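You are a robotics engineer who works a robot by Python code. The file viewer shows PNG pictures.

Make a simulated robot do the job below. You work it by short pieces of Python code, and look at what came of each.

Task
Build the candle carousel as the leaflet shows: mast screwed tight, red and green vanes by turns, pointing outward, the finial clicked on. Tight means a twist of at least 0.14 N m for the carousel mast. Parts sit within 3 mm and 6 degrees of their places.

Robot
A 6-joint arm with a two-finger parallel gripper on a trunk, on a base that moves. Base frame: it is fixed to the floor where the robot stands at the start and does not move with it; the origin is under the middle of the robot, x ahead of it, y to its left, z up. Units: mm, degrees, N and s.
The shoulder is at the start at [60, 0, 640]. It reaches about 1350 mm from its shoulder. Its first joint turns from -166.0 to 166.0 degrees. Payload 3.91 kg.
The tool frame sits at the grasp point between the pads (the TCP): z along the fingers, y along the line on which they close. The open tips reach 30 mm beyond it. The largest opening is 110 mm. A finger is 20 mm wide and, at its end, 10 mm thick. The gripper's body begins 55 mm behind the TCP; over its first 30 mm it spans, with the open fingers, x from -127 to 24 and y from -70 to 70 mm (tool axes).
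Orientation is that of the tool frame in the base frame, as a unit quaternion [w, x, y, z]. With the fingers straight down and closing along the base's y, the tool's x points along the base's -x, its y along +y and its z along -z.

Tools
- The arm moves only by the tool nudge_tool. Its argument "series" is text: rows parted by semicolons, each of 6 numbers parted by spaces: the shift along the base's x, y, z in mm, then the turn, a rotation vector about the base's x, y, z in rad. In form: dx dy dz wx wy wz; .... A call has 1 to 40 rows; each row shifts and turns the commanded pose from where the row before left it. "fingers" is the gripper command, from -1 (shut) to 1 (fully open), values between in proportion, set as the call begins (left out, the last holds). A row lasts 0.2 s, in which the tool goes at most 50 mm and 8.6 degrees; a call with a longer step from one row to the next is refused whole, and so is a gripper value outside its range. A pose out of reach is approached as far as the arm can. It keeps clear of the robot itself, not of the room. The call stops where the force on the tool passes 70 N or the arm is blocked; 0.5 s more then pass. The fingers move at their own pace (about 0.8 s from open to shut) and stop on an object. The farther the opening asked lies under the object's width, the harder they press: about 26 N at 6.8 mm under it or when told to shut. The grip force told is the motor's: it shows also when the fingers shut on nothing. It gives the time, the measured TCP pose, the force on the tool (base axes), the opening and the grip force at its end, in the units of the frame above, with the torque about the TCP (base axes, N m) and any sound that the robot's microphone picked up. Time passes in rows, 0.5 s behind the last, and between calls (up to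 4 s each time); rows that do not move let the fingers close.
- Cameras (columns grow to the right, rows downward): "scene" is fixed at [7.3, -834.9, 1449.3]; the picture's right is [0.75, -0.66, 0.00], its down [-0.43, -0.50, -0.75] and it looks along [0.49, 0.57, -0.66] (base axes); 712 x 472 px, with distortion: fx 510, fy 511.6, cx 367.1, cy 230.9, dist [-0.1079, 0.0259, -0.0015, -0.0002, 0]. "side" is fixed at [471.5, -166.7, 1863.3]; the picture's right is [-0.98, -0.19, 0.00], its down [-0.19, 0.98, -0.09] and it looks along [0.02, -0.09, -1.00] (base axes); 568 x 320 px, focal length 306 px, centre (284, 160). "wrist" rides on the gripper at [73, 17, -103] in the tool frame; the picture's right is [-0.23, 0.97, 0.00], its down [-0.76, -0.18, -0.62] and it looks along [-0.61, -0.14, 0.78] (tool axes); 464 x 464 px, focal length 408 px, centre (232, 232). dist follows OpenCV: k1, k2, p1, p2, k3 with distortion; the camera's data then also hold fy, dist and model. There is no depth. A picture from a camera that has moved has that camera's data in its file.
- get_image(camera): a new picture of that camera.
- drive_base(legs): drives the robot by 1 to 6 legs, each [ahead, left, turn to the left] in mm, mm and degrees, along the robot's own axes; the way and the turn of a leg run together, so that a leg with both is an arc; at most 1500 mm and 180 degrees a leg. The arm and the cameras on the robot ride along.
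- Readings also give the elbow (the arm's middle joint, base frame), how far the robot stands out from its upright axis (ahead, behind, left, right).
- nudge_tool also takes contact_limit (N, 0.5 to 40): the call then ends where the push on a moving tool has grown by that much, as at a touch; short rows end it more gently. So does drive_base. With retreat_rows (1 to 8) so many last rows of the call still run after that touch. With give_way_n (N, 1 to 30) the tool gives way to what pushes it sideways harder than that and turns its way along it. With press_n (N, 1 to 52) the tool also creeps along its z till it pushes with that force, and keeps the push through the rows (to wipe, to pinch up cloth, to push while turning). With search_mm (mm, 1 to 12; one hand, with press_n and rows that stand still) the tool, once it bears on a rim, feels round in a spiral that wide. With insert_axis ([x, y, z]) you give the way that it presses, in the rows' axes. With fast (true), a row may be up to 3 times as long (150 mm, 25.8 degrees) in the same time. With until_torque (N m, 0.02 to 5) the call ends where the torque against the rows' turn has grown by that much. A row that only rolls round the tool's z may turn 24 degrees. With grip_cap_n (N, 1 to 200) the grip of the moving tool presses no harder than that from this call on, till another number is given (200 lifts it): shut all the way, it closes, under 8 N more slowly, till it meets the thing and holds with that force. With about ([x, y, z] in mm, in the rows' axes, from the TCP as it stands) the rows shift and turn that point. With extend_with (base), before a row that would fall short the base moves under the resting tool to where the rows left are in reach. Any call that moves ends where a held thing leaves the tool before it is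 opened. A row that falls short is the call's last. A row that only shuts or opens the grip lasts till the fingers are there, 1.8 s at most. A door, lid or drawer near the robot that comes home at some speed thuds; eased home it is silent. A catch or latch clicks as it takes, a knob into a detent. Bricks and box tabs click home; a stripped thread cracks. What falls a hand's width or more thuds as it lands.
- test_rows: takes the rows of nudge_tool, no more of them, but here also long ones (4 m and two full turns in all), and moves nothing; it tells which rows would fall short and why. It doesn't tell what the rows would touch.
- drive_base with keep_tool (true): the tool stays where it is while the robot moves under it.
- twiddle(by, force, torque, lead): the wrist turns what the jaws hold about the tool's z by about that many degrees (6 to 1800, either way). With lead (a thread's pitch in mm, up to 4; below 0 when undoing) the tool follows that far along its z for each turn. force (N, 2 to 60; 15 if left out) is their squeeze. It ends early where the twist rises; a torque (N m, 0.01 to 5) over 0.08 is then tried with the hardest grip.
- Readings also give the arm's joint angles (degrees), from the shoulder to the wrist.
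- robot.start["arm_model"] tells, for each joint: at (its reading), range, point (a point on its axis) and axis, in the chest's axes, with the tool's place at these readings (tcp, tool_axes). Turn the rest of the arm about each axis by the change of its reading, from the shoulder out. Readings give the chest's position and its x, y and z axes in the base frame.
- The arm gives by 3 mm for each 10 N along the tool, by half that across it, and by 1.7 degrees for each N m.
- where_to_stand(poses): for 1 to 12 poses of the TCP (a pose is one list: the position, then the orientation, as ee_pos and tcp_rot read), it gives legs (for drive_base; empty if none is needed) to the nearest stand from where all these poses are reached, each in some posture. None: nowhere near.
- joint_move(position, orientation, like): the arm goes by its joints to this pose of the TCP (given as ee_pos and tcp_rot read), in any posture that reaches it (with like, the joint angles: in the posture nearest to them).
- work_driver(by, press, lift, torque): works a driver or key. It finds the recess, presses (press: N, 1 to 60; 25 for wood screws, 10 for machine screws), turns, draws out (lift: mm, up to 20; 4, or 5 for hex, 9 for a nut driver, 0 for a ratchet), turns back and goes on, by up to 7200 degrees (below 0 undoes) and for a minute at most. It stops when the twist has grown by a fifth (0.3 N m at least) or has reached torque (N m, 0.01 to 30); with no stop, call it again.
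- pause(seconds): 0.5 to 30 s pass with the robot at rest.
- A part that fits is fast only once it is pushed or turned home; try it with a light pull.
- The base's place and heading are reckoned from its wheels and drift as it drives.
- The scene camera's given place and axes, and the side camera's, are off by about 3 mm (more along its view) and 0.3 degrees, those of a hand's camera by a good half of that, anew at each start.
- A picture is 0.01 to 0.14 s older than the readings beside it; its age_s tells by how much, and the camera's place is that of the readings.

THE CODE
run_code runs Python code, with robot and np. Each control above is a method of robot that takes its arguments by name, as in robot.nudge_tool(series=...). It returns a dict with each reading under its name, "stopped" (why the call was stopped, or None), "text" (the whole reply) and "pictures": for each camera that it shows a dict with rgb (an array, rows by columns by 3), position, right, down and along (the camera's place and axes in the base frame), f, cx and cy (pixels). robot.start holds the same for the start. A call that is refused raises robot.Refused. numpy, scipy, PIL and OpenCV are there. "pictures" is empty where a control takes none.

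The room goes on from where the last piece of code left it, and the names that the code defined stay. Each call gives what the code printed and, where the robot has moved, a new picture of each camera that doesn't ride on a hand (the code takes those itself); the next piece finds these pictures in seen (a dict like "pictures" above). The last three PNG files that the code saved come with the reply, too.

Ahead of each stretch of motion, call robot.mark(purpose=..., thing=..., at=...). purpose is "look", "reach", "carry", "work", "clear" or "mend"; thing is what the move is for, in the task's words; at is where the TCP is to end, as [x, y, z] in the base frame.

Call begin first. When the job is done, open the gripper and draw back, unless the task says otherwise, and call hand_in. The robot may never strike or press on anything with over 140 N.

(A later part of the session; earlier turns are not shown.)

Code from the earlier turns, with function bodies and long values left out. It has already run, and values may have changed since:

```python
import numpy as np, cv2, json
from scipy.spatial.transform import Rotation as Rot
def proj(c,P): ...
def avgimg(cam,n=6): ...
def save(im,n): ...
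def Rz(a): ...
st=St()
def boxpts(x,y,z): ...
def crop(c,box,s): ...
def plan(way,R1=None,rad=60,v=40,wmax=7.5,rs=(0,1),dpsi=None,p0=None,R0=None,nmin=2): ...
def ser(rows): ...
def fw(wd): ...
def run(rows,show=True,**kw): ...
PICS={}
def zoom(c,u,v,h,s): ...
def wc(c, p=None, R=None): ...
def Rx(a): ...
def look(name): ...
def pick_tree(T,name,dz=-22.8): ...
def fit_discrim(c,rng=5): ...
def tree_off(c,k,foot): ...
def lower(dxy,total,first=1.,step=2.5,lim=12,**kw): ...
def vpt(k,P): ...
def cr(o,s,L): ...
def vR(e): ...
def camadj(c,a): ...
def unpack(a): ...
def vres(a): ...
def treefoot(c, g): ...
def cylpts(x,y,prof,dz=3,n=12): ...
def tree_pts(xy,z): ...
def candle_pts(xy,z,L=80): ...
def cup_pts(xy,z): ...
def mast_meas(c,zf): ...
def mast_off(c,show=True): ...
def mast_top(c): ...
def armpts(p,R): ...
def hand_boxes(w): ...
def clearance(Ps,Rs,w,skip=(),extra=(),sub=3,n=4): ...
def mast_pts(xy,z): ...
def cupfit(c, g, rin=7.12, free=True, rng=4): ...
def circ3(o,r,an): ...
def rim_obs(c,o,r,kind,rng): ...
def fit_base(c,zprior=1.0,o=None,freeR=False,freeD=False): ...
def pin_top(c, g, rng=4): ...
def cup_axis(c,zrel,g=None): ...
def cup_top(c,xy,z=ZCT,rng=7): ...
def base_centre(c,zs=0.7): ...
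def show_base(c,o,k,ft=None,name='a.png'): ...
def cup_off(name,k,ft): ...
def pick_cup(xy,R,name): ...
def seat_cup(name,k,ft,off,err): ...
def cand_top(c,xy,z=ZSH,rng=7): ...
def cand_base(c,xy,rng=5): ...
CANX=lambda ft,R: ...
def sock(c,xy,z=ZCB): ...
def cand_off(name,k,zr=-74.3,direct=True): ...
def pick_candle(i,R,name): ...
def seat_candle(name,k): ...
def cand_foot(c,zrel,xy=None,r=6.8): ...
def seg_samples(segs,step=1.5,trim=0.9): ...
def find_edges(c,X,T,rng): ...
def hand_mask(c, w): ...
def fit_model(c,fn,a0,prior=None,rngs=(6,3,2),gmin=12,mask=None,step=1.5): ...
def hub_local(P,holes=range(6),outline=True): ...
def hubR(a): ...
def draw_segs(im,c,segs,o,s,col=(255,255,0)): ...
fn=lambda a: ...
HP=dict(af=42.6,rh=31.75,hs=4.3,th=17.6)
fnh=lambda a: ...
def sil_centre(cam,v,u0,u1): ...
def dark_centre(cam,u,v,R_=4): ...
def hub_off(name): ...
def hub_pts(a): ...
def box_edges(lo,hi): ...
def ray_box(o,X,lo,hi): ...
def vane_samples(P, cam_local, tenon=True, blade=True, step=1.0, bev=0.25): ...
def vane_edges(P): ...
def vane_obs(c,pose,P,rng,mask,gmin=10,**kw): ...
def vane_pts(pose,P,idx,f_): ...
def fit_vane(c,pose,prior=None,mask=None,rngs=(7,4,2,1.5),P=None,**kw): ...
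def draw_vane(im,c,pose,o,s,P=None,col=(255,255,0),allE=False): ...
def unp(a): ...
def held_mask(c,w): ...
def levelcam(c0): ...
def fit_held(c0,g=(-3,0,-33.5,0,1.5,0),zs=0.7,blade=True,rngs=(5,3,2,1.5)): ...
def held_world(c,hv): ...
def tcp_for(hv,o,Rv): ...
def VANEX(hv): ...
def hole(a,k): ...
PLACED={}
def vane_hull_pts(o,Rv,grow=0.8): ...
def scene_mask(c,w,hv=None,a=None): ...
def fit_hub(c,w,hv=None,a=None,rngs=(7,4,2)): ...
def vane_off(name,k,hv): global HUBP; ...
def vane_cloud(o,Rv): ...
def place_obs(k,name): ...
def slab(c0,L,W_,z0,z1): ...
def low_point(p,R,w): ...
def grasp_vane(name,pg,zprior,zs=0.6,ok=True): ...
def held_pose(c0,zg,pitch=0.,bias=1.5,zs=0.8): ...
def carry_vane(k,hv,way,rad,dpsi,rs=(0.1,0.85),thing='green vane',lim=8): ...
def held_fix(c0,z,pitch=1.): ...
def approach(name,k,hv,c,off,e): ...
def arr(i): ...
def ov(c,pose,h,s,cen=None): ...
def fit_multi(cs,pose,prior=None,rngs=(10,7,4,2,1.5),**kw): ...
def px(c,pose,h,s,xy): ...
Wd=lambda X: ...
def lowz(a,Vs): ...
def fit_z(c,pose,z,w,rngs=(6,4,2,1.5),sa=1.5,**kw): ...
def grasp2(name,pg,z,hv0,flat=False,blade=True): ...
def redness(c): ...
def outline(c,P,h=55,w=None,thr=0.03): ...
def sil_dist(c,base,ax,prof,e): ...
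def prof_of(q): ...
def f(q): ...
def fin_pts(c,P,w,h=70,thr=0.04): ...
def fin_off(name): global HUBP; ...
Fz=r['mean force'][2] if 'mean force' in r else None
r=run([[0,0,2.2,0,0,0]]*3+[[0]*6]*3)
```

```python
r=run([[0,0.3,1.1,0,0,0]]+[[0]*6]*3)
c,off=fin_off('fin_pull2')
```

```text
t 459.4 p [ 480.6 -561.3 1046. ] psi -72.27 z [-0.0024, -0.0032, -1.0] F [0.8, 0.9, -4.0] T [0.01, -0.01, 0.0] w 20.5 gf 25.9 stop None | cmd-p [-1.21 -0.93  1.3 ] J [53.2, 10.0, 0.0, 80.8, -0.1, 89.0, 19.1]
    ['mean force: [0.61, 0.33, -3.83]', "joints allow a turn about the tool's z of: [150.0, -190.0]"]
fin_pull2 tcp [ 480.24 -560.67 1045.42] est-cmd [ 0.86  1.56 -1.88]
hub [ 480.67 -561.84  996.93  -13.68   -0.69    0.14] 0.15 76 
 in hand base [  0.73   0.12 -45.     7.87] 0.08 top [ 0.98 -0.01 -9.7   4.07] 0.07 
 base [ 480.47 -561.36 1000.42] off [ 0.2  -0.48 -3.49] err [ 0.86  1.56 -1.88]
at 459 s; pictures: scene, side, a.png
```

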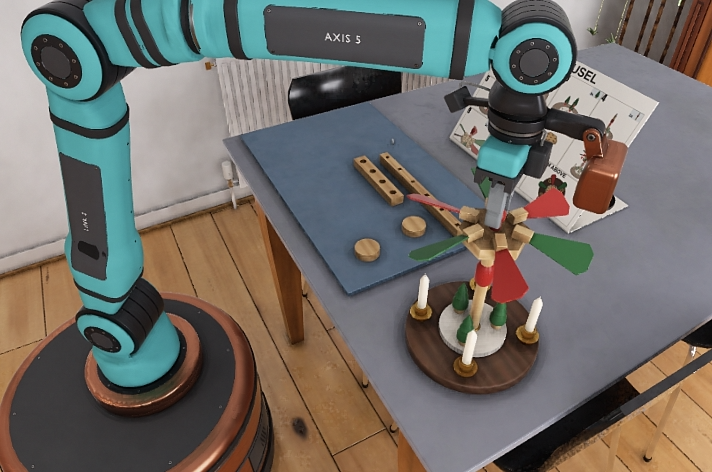

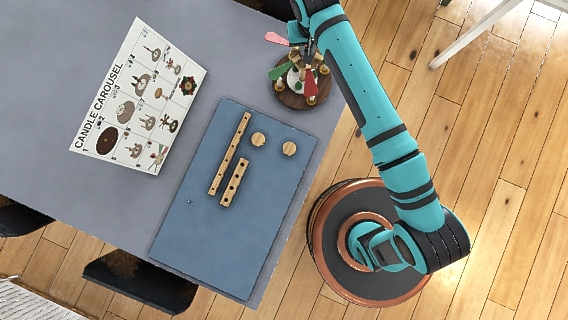

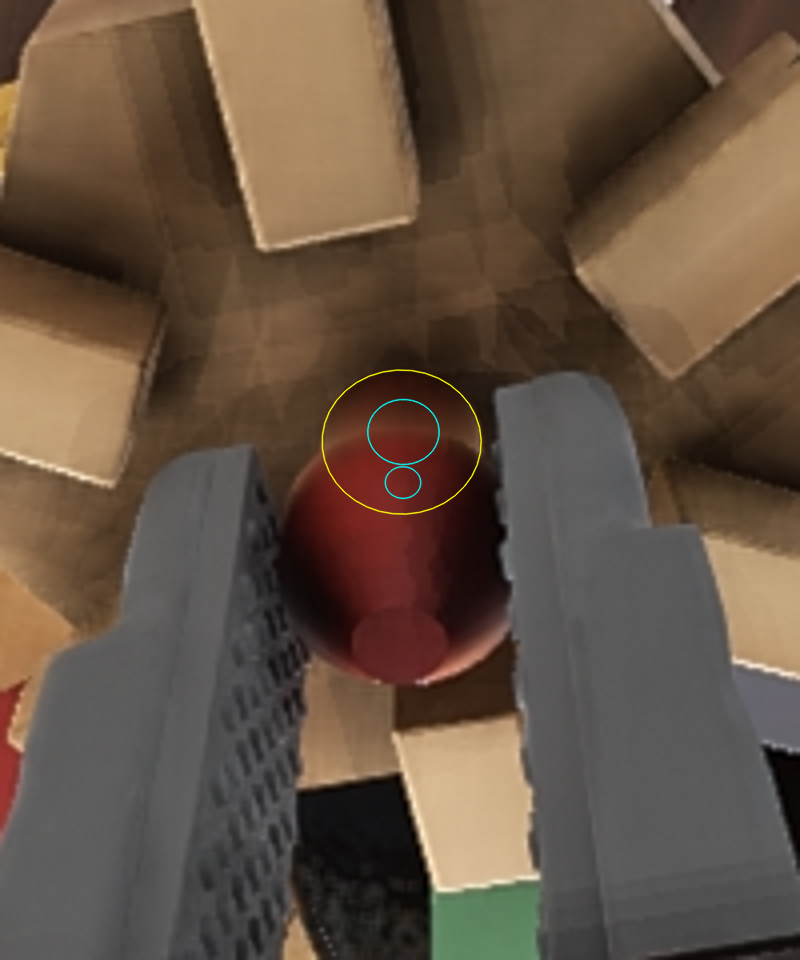

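```python
p=st.cp.copy(); end=np.array([470.,-370,1190])
robot.mark(purpose='clear',thing='finial',at=end.tolist())
run([[0]*6],fingers=fw(36))
c=look('fin_rel')
rows,Ps,Rs=plan([p+[0,0,95],end],st.cR,rad=55,v=36)
t_=robot.test_rows(series=ser(rows))['text']; print(t_,Ps[:4])
if t_.startswith('every row'): run(rows)
c=look('final'); save(crop(c,(0,0,464,464),2),'a.png')
Ssc=avgimg('scene',8); Ssd=avgimg('side',8)
save(np.hstack([zoom(Ssc,495,280,125,3.6),zoom(Ssd,303,62,56.25,8)]),'b.png')
```

```text
t 460.9 p [ 480.6 -561.4 1045.9] psi -72.34 z [-0.0024, -0.0032, -1.0] F [-0.2, 0.6, -0.7] T [-0.04, 0.02, 0.02] w 35.6 gf 0.0 stop None | cmd-p [-1.21 -0.83  1.4 ] J [53.2, 10.0, 0.0, 80.8, -0.1, 88.9, 19.1]
    ['mean force: [0.59, -0.06, -0.23]', "joints allow a turn about the tool's z of: [150.0, -190.0]"]
fin_rel tcp [ 480.54 -560.91 1045.38] est-cmd [ 1.16  1.32 -1.92]
every row is in reach [[ 479.39 -562.23 1047.3 ]
 [ 479.39 -562.23 1056.49]
 [ 479.39 -562.23 1081.41]
 [ 479.18 -557.99 1114.94]]
t 463.4 p [ 471.4 -367.1 1188.7] psi -72.34 z [-0.0024, -0.0032, -1.0] F [0.0, -0.2, 0.4] T [-0.02, 0.0, 0.01] w 35.6 gf 0.0 stop None | cmd-p [-1.4 -2.9  1.3] J [41.8, -2.2, 0.0, 79.9, -0.2, 102.2, 30.4]
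    ["joints allow a turn about the tool's z of: [130.0, -190.0]"]
final tcp [ 471.63 -367.29 1188.66] est-cmd [ 1.63  2.71 -1.34]
at 463 s; pictures: scene, side, a.png, b.png
```

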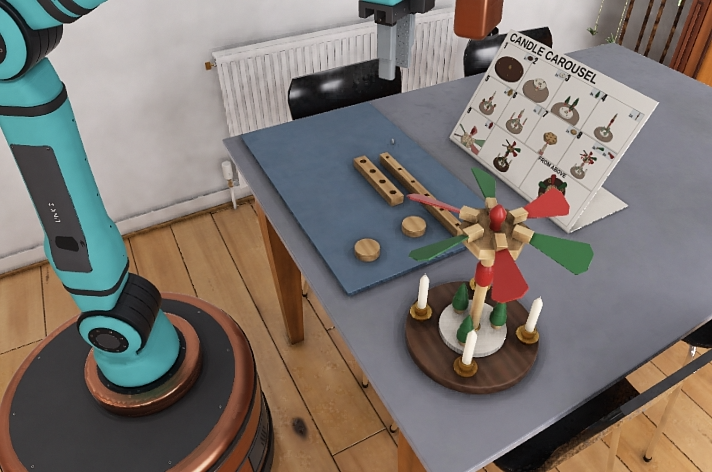

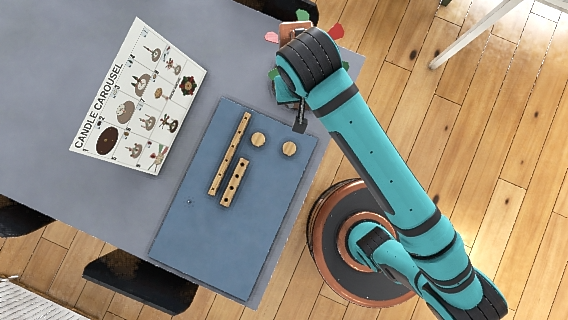

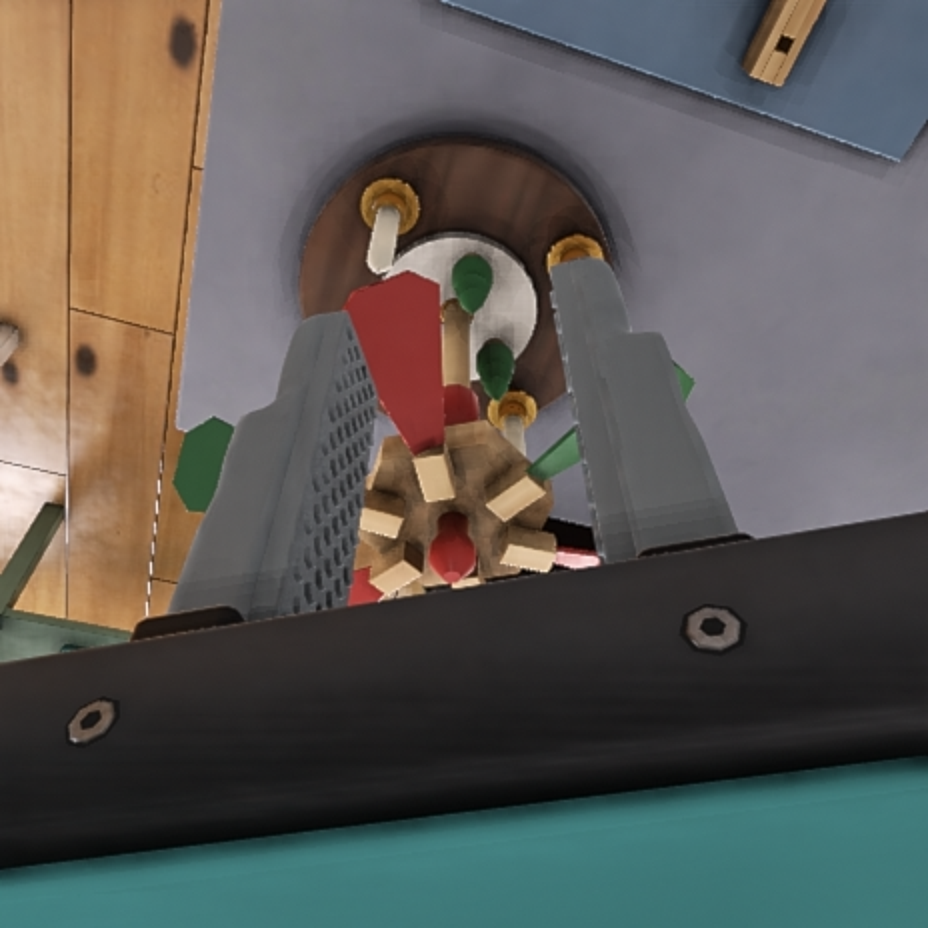

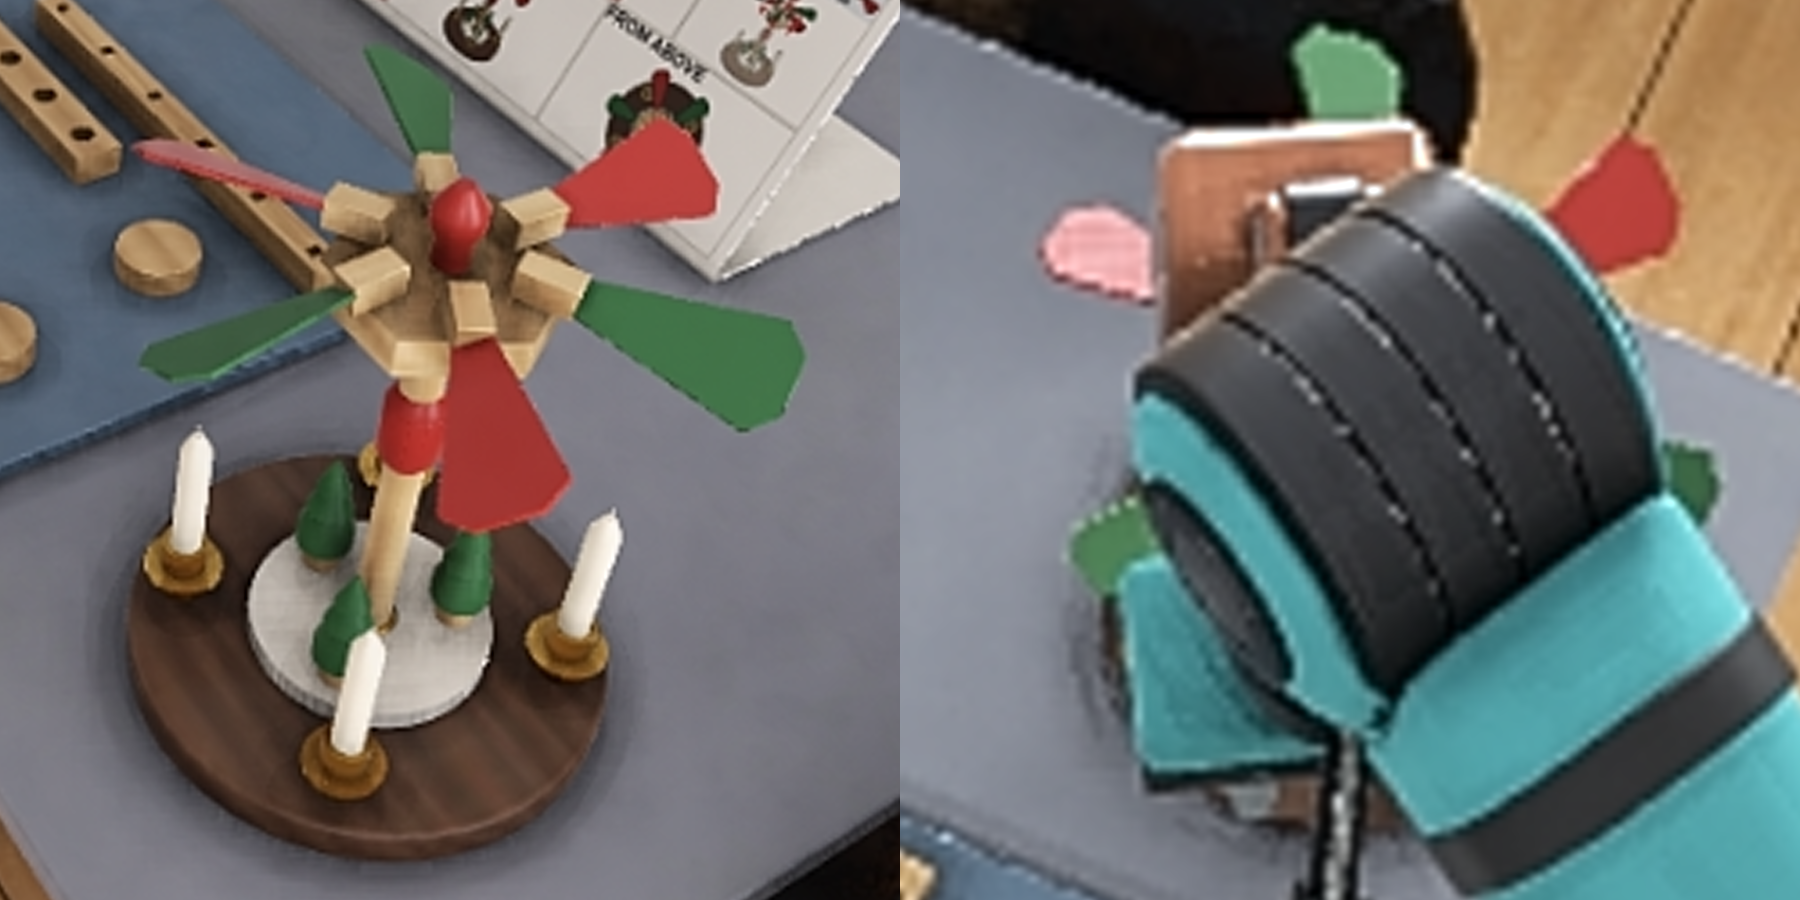

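```python
for nm,w_ in (('fin_o',20.5),('fin_rel',35.6),('final',35.6)):
    c=wc(PICS[nm]); a,info=fit_hub(c,w_,None); print(nm,a,info['res'])
    mk=hand_mask(c,w_)
    if nm!='final':
        lc=levelcam(PICS[nm]); cv2.circle(mk,tuple(proj(lc,[0,0,-22])[0].round().astype(int).tolist()),38,1,-1)
    im=crop(c,(0,0,464,340),2)
    for k in range(6):
        p0=np.r_[hole(a,k)+[0,0,.4],Rot.from_matrix(hubR(a)@Rz(60*k)).as_euler('ZYX',degrees=True)+[0,2,0]]; h=hole(a,k)
        try:
            b,info=fit_vane(c,p0,prior=lambda b:np.r_[(b[:2]-h[:2])/0.2*0.3,(b[3:]-p0[3:])/4*.3],mask=mk,tenon=False,rngs=(4,3,2,1.5))
            print('  ',k,PLACED.get(k),(b[:3]-h)@Rz(a[3]+60*k),b[3:]-p0[3:]+[0,2,0],info['res'],info['n'])
        except Exception as ex: print(k,ex)
        draw_vane(im,c,p0,(0,0),2)
    save(im,nm+'.png')
```

```text
fin_o [ 480.74 -561.88  997.25  -14.8    -1.44    1.25] 0.38
   0 r1 [ 0.31 -0.01  1.14] [1.65 2.23 4.19] 0.24 142
   1 g1 [0.21 0.31 2.64] [ 2.84  0.51 -1.33] 0.4 142
   2 r2 [-1.36  1.07 -3.68] [ 0.95  0.65 -5.23] 0.16 89
   3 g3 [ 0.28  1.63 -0.68] [ 1.27  5.16 -3.09] 0.24 154
   4 r3 [ 2.68  2.46 -3.72] [-0.43  1.7   0.37] 0.38 78
   5 g2 [0.   0.01 1.2 ] [2.24 1.54 0.05] 0.15 37
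fin_rel [ 481.3  -561.94  996.28  -13.73   -0.9     0.06] 0.14
   0 r1 [ 0.03 -0.02  0.92] [0.43 3.38 3.51] 0.25 67
   1 g1 [0.54 0.48 2.43] [1.24 2.54 0.43] 0.32 133
   2 r2 [-0.27 -0.05  1.5 ] [ 0.64  5.64 -1.81] 0.13 102
   3 g3 [0.41 0.11 1.49] [-0.07  3.51 -0.02] 0.18 136
   4 r3 [-0.07  0.1  -0.32] [0.71 2.55 3.84] 0.14 40
   5 g2 [-2.34  0.56  3.86] [0.2  5.64 0.81] 0.19 101
final [ 482.9  -560.62  997.38  -12.43    0.08    0.03] 0.31
   0 r1 [0.09 0.04 2.68] [ 2.05 -1.49 -1.34] 0.2 99
   1 g1 [ 0.6  -0.62  1.52] [-1.15  2.61 -3.31] 0.29 166
   2 r2 [0.01 0.06 0.67] [-0.68  4.29 -0.05] 0.2 129
   3 g3 [0.94 0.19 1.04] [-1.75  2.52  2.06] 0.17 75
   4 r3 [ 0.89 -0.96  1.43] [-1.14  2.05  0.23] 0.1 99
   5 g2 [-0.   0.  11.7] [-1.02  2.23 14.22] 0.22 11
at 463 s; pictures: fin_o.png, fin_rel.png, final.png
```

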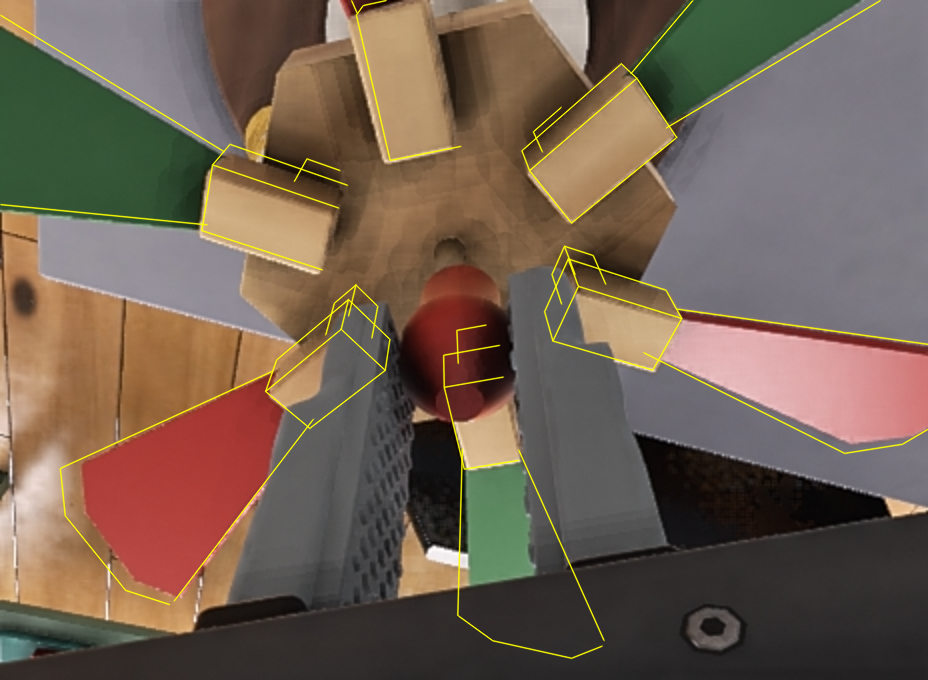

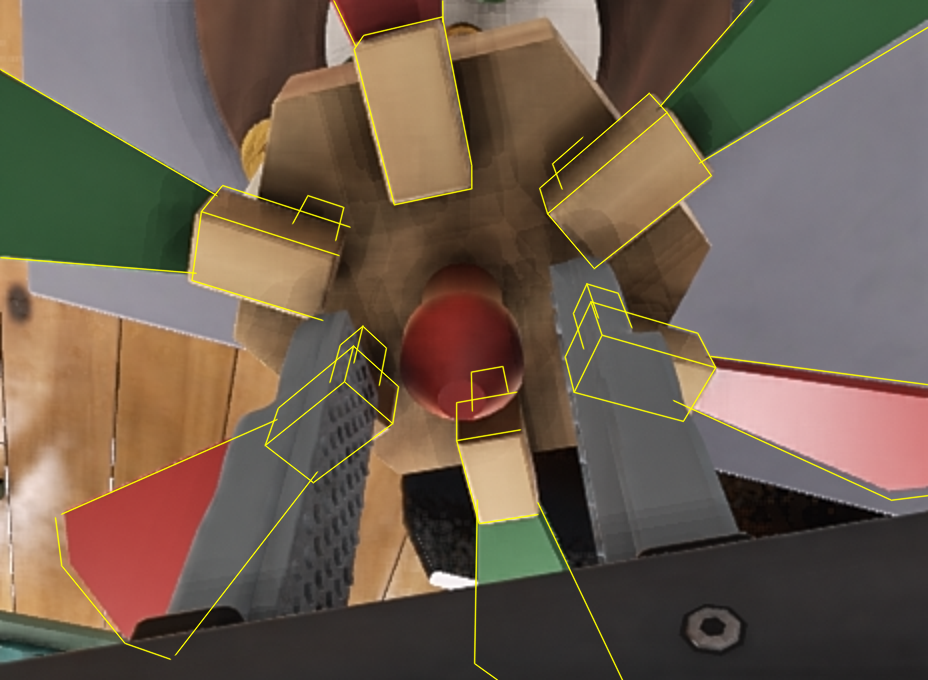

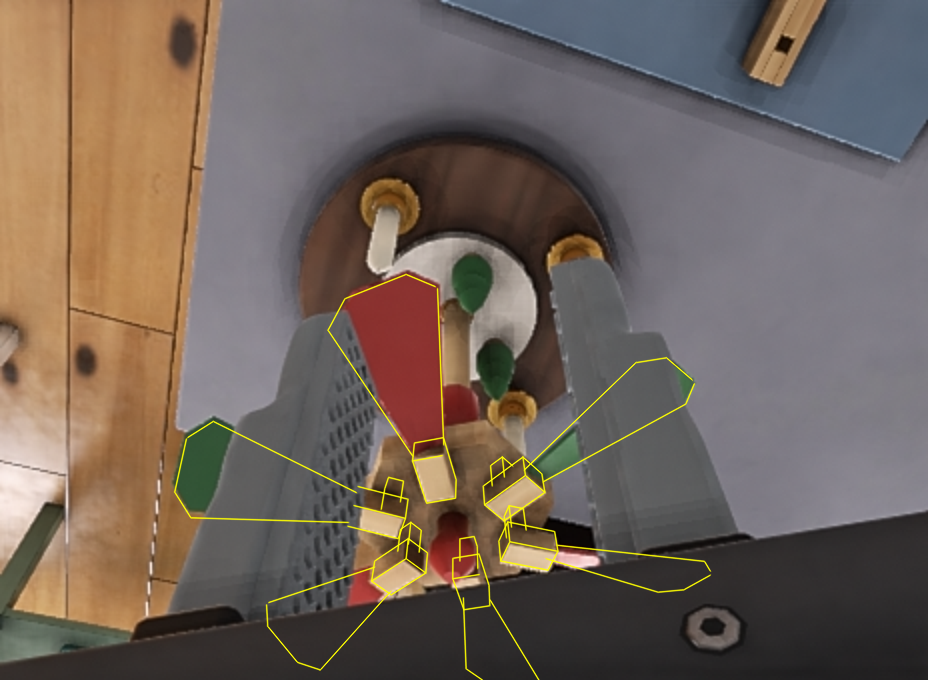

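```python
placed_save=dict(PLACED)
seq=[('g3_rel',24,-11,[0,3]),('r2_o',13,-11.7,[0,3]),('r2_rel',24,-10,[0,3,2]),('g1_o',13,-10,[0,3,2]),('g1_rel',22,-10.2,[0,3,2,1]),('r3_o',13,-10,[0,3,2,1]),('r3_rel',22,-11.5,[0,3,2,1,4]),('g2_o',13,-11.4,[0,3,2,1,4]),('g2_rel',22,-13.5,range(6)),('fin_o',20.5,-13.6,range(6)),('fin_o2',20.5,-13.6,range(6)),('fin_pull2',20.5,-13.6,range(6))]
V=[]
for nm,w_,yw,ks in seq:
    PLACED.clear(); PLACED.update({k:placed_save[k] for k in ks}); c=wc(PICS[nm]); a0=np.array([480.8,-561.9,997.1,yw,0,0])
    hv_=np.array([-3,0,-34,0,0,0.]) if nm.endswith('_o') and not nm.startswith('fin') else None
    a,info=fit_hub(c,w_,hv_,a0,rngs=(5,3,2)); print(nm,a,info['res'],info['n'])
    # camera in the hub's frame
    H=hubR(a); ch=dict(c); ch['position']=(c['position']-a[:3])@H
    for key in ('right','down','along'): ch[key]=c[key]@H
    mk=hand_mask(c,w_); lc=levelcam(PICS[nm])
    if nm.startswith('fin'): cv2.circle(mk,tuple(proj(lc,[0,0,-22])[0].round().astype(int).tolist()),42,1,-1)
    elif hv_ is not None: cv2.fillConvexPoly(mk,cv2.convexHull(proj(lc,boxpts((-12,100),(-9,9),(-50,-18))).round().astype(np.int32)),1)
    if info['res']<0.25: V.append((ch,mk,list(ks)))
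PLACED.clear(); PLACED.update(placed_save)
for k in range(6):
    p0=np.r_[Rz(60*k)@[HP['rh'],0,0.5],60*k,2,0]
    cs=[(ch,mk) for ch,mk,ks in V if k in ks]
    b,res,n=fit_multi(cs,p0,rngs=(4,3,2,1.5),tenon=False)
    print(k,PLACED[k],'rad,tan,up',(b[:3]@Rz(60*k)-[HP['rh'],0,0]).round(2),'yaw,pitch,roll',(b[3:]-[60*k,0,0]).round(1),round(res,2),n)
```

```text
g3_rel [ 480.23 -561.02  997.37  -11.42    0.23   -0.07] 0.13 148
r2_o [ 480.84 -561.55  997.17  -11.79    0.22   -0.53] 0.13 95
r2_rel [ 479.85 -560.81  997.58   -9.95    0.     -0.13] 0.16 79
g1_o [ 481.13 -561.01  997.6   -10.12   -0.07    0.31] 0.15 87
g1_rel [ 481.08 -561.41  997.4   -10.05   -2.35    0.54] 0.12 76
r3_o [ 479.85 -562.    997.79   -9.98   -2.18   -0.23] 0.17 91
r3_rel [ 480.98 -561.14  996.7   -11.54   -0.27   -0.14] 0.11 74
g2_o [ 481.9  -561.95  997.82  -11.38    0.52   -0.16] 0.22 60
g2_rel [ 480.98 -562.27  997.1   -13.51    0.13    0.17] 0.17 43
fin_o [ 480.67 -562.42  996.96  -13.59   -0.24    0.17] 0.17 77
fin_o2 [ 480.63 -562.64  996.76  -13.61   -0.56    0.15] 0.14 78
fin_pull2 [ 480.68 -561.83  996.94  -13.68   -0.69    0.16] 0.15 76
0 r1 rad,tan,up [ 0.31 -0.19  0.92] yaw,pitch,roll [0.4 3.1 1.6] 0.49 1338
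1 g1 rad,tan,up [0.18 0.11 1.6 ] yaw,pitch,roll [ 0.6  4.1 -0.1] 0.37 567
2 r2 rad,tan,up [ 0.08 -0.02  1.31] yaw,pitch,roll [ 0.4  4.6 -0.2] 0.47 984
3 g3 rad,tan,up [0.29 0.13 1.06] yaw,pitch,roll [-0.1  3.2  0.7] 0.39 1499
4 r3 rad,tan,up [0.68 0.41 0.47] yaw,pitch,roll [-0.   3.6  1.1] 0.47 601
5 g2 rad,tan,up [0.62 0.24 0.65] yaw,pitch,roll [-0.   2.7  1.7] 0.2 224
at 463 s; pictures: none, as the robot has not moved
```

Request:
hand_in()

```text
Handed in.
```

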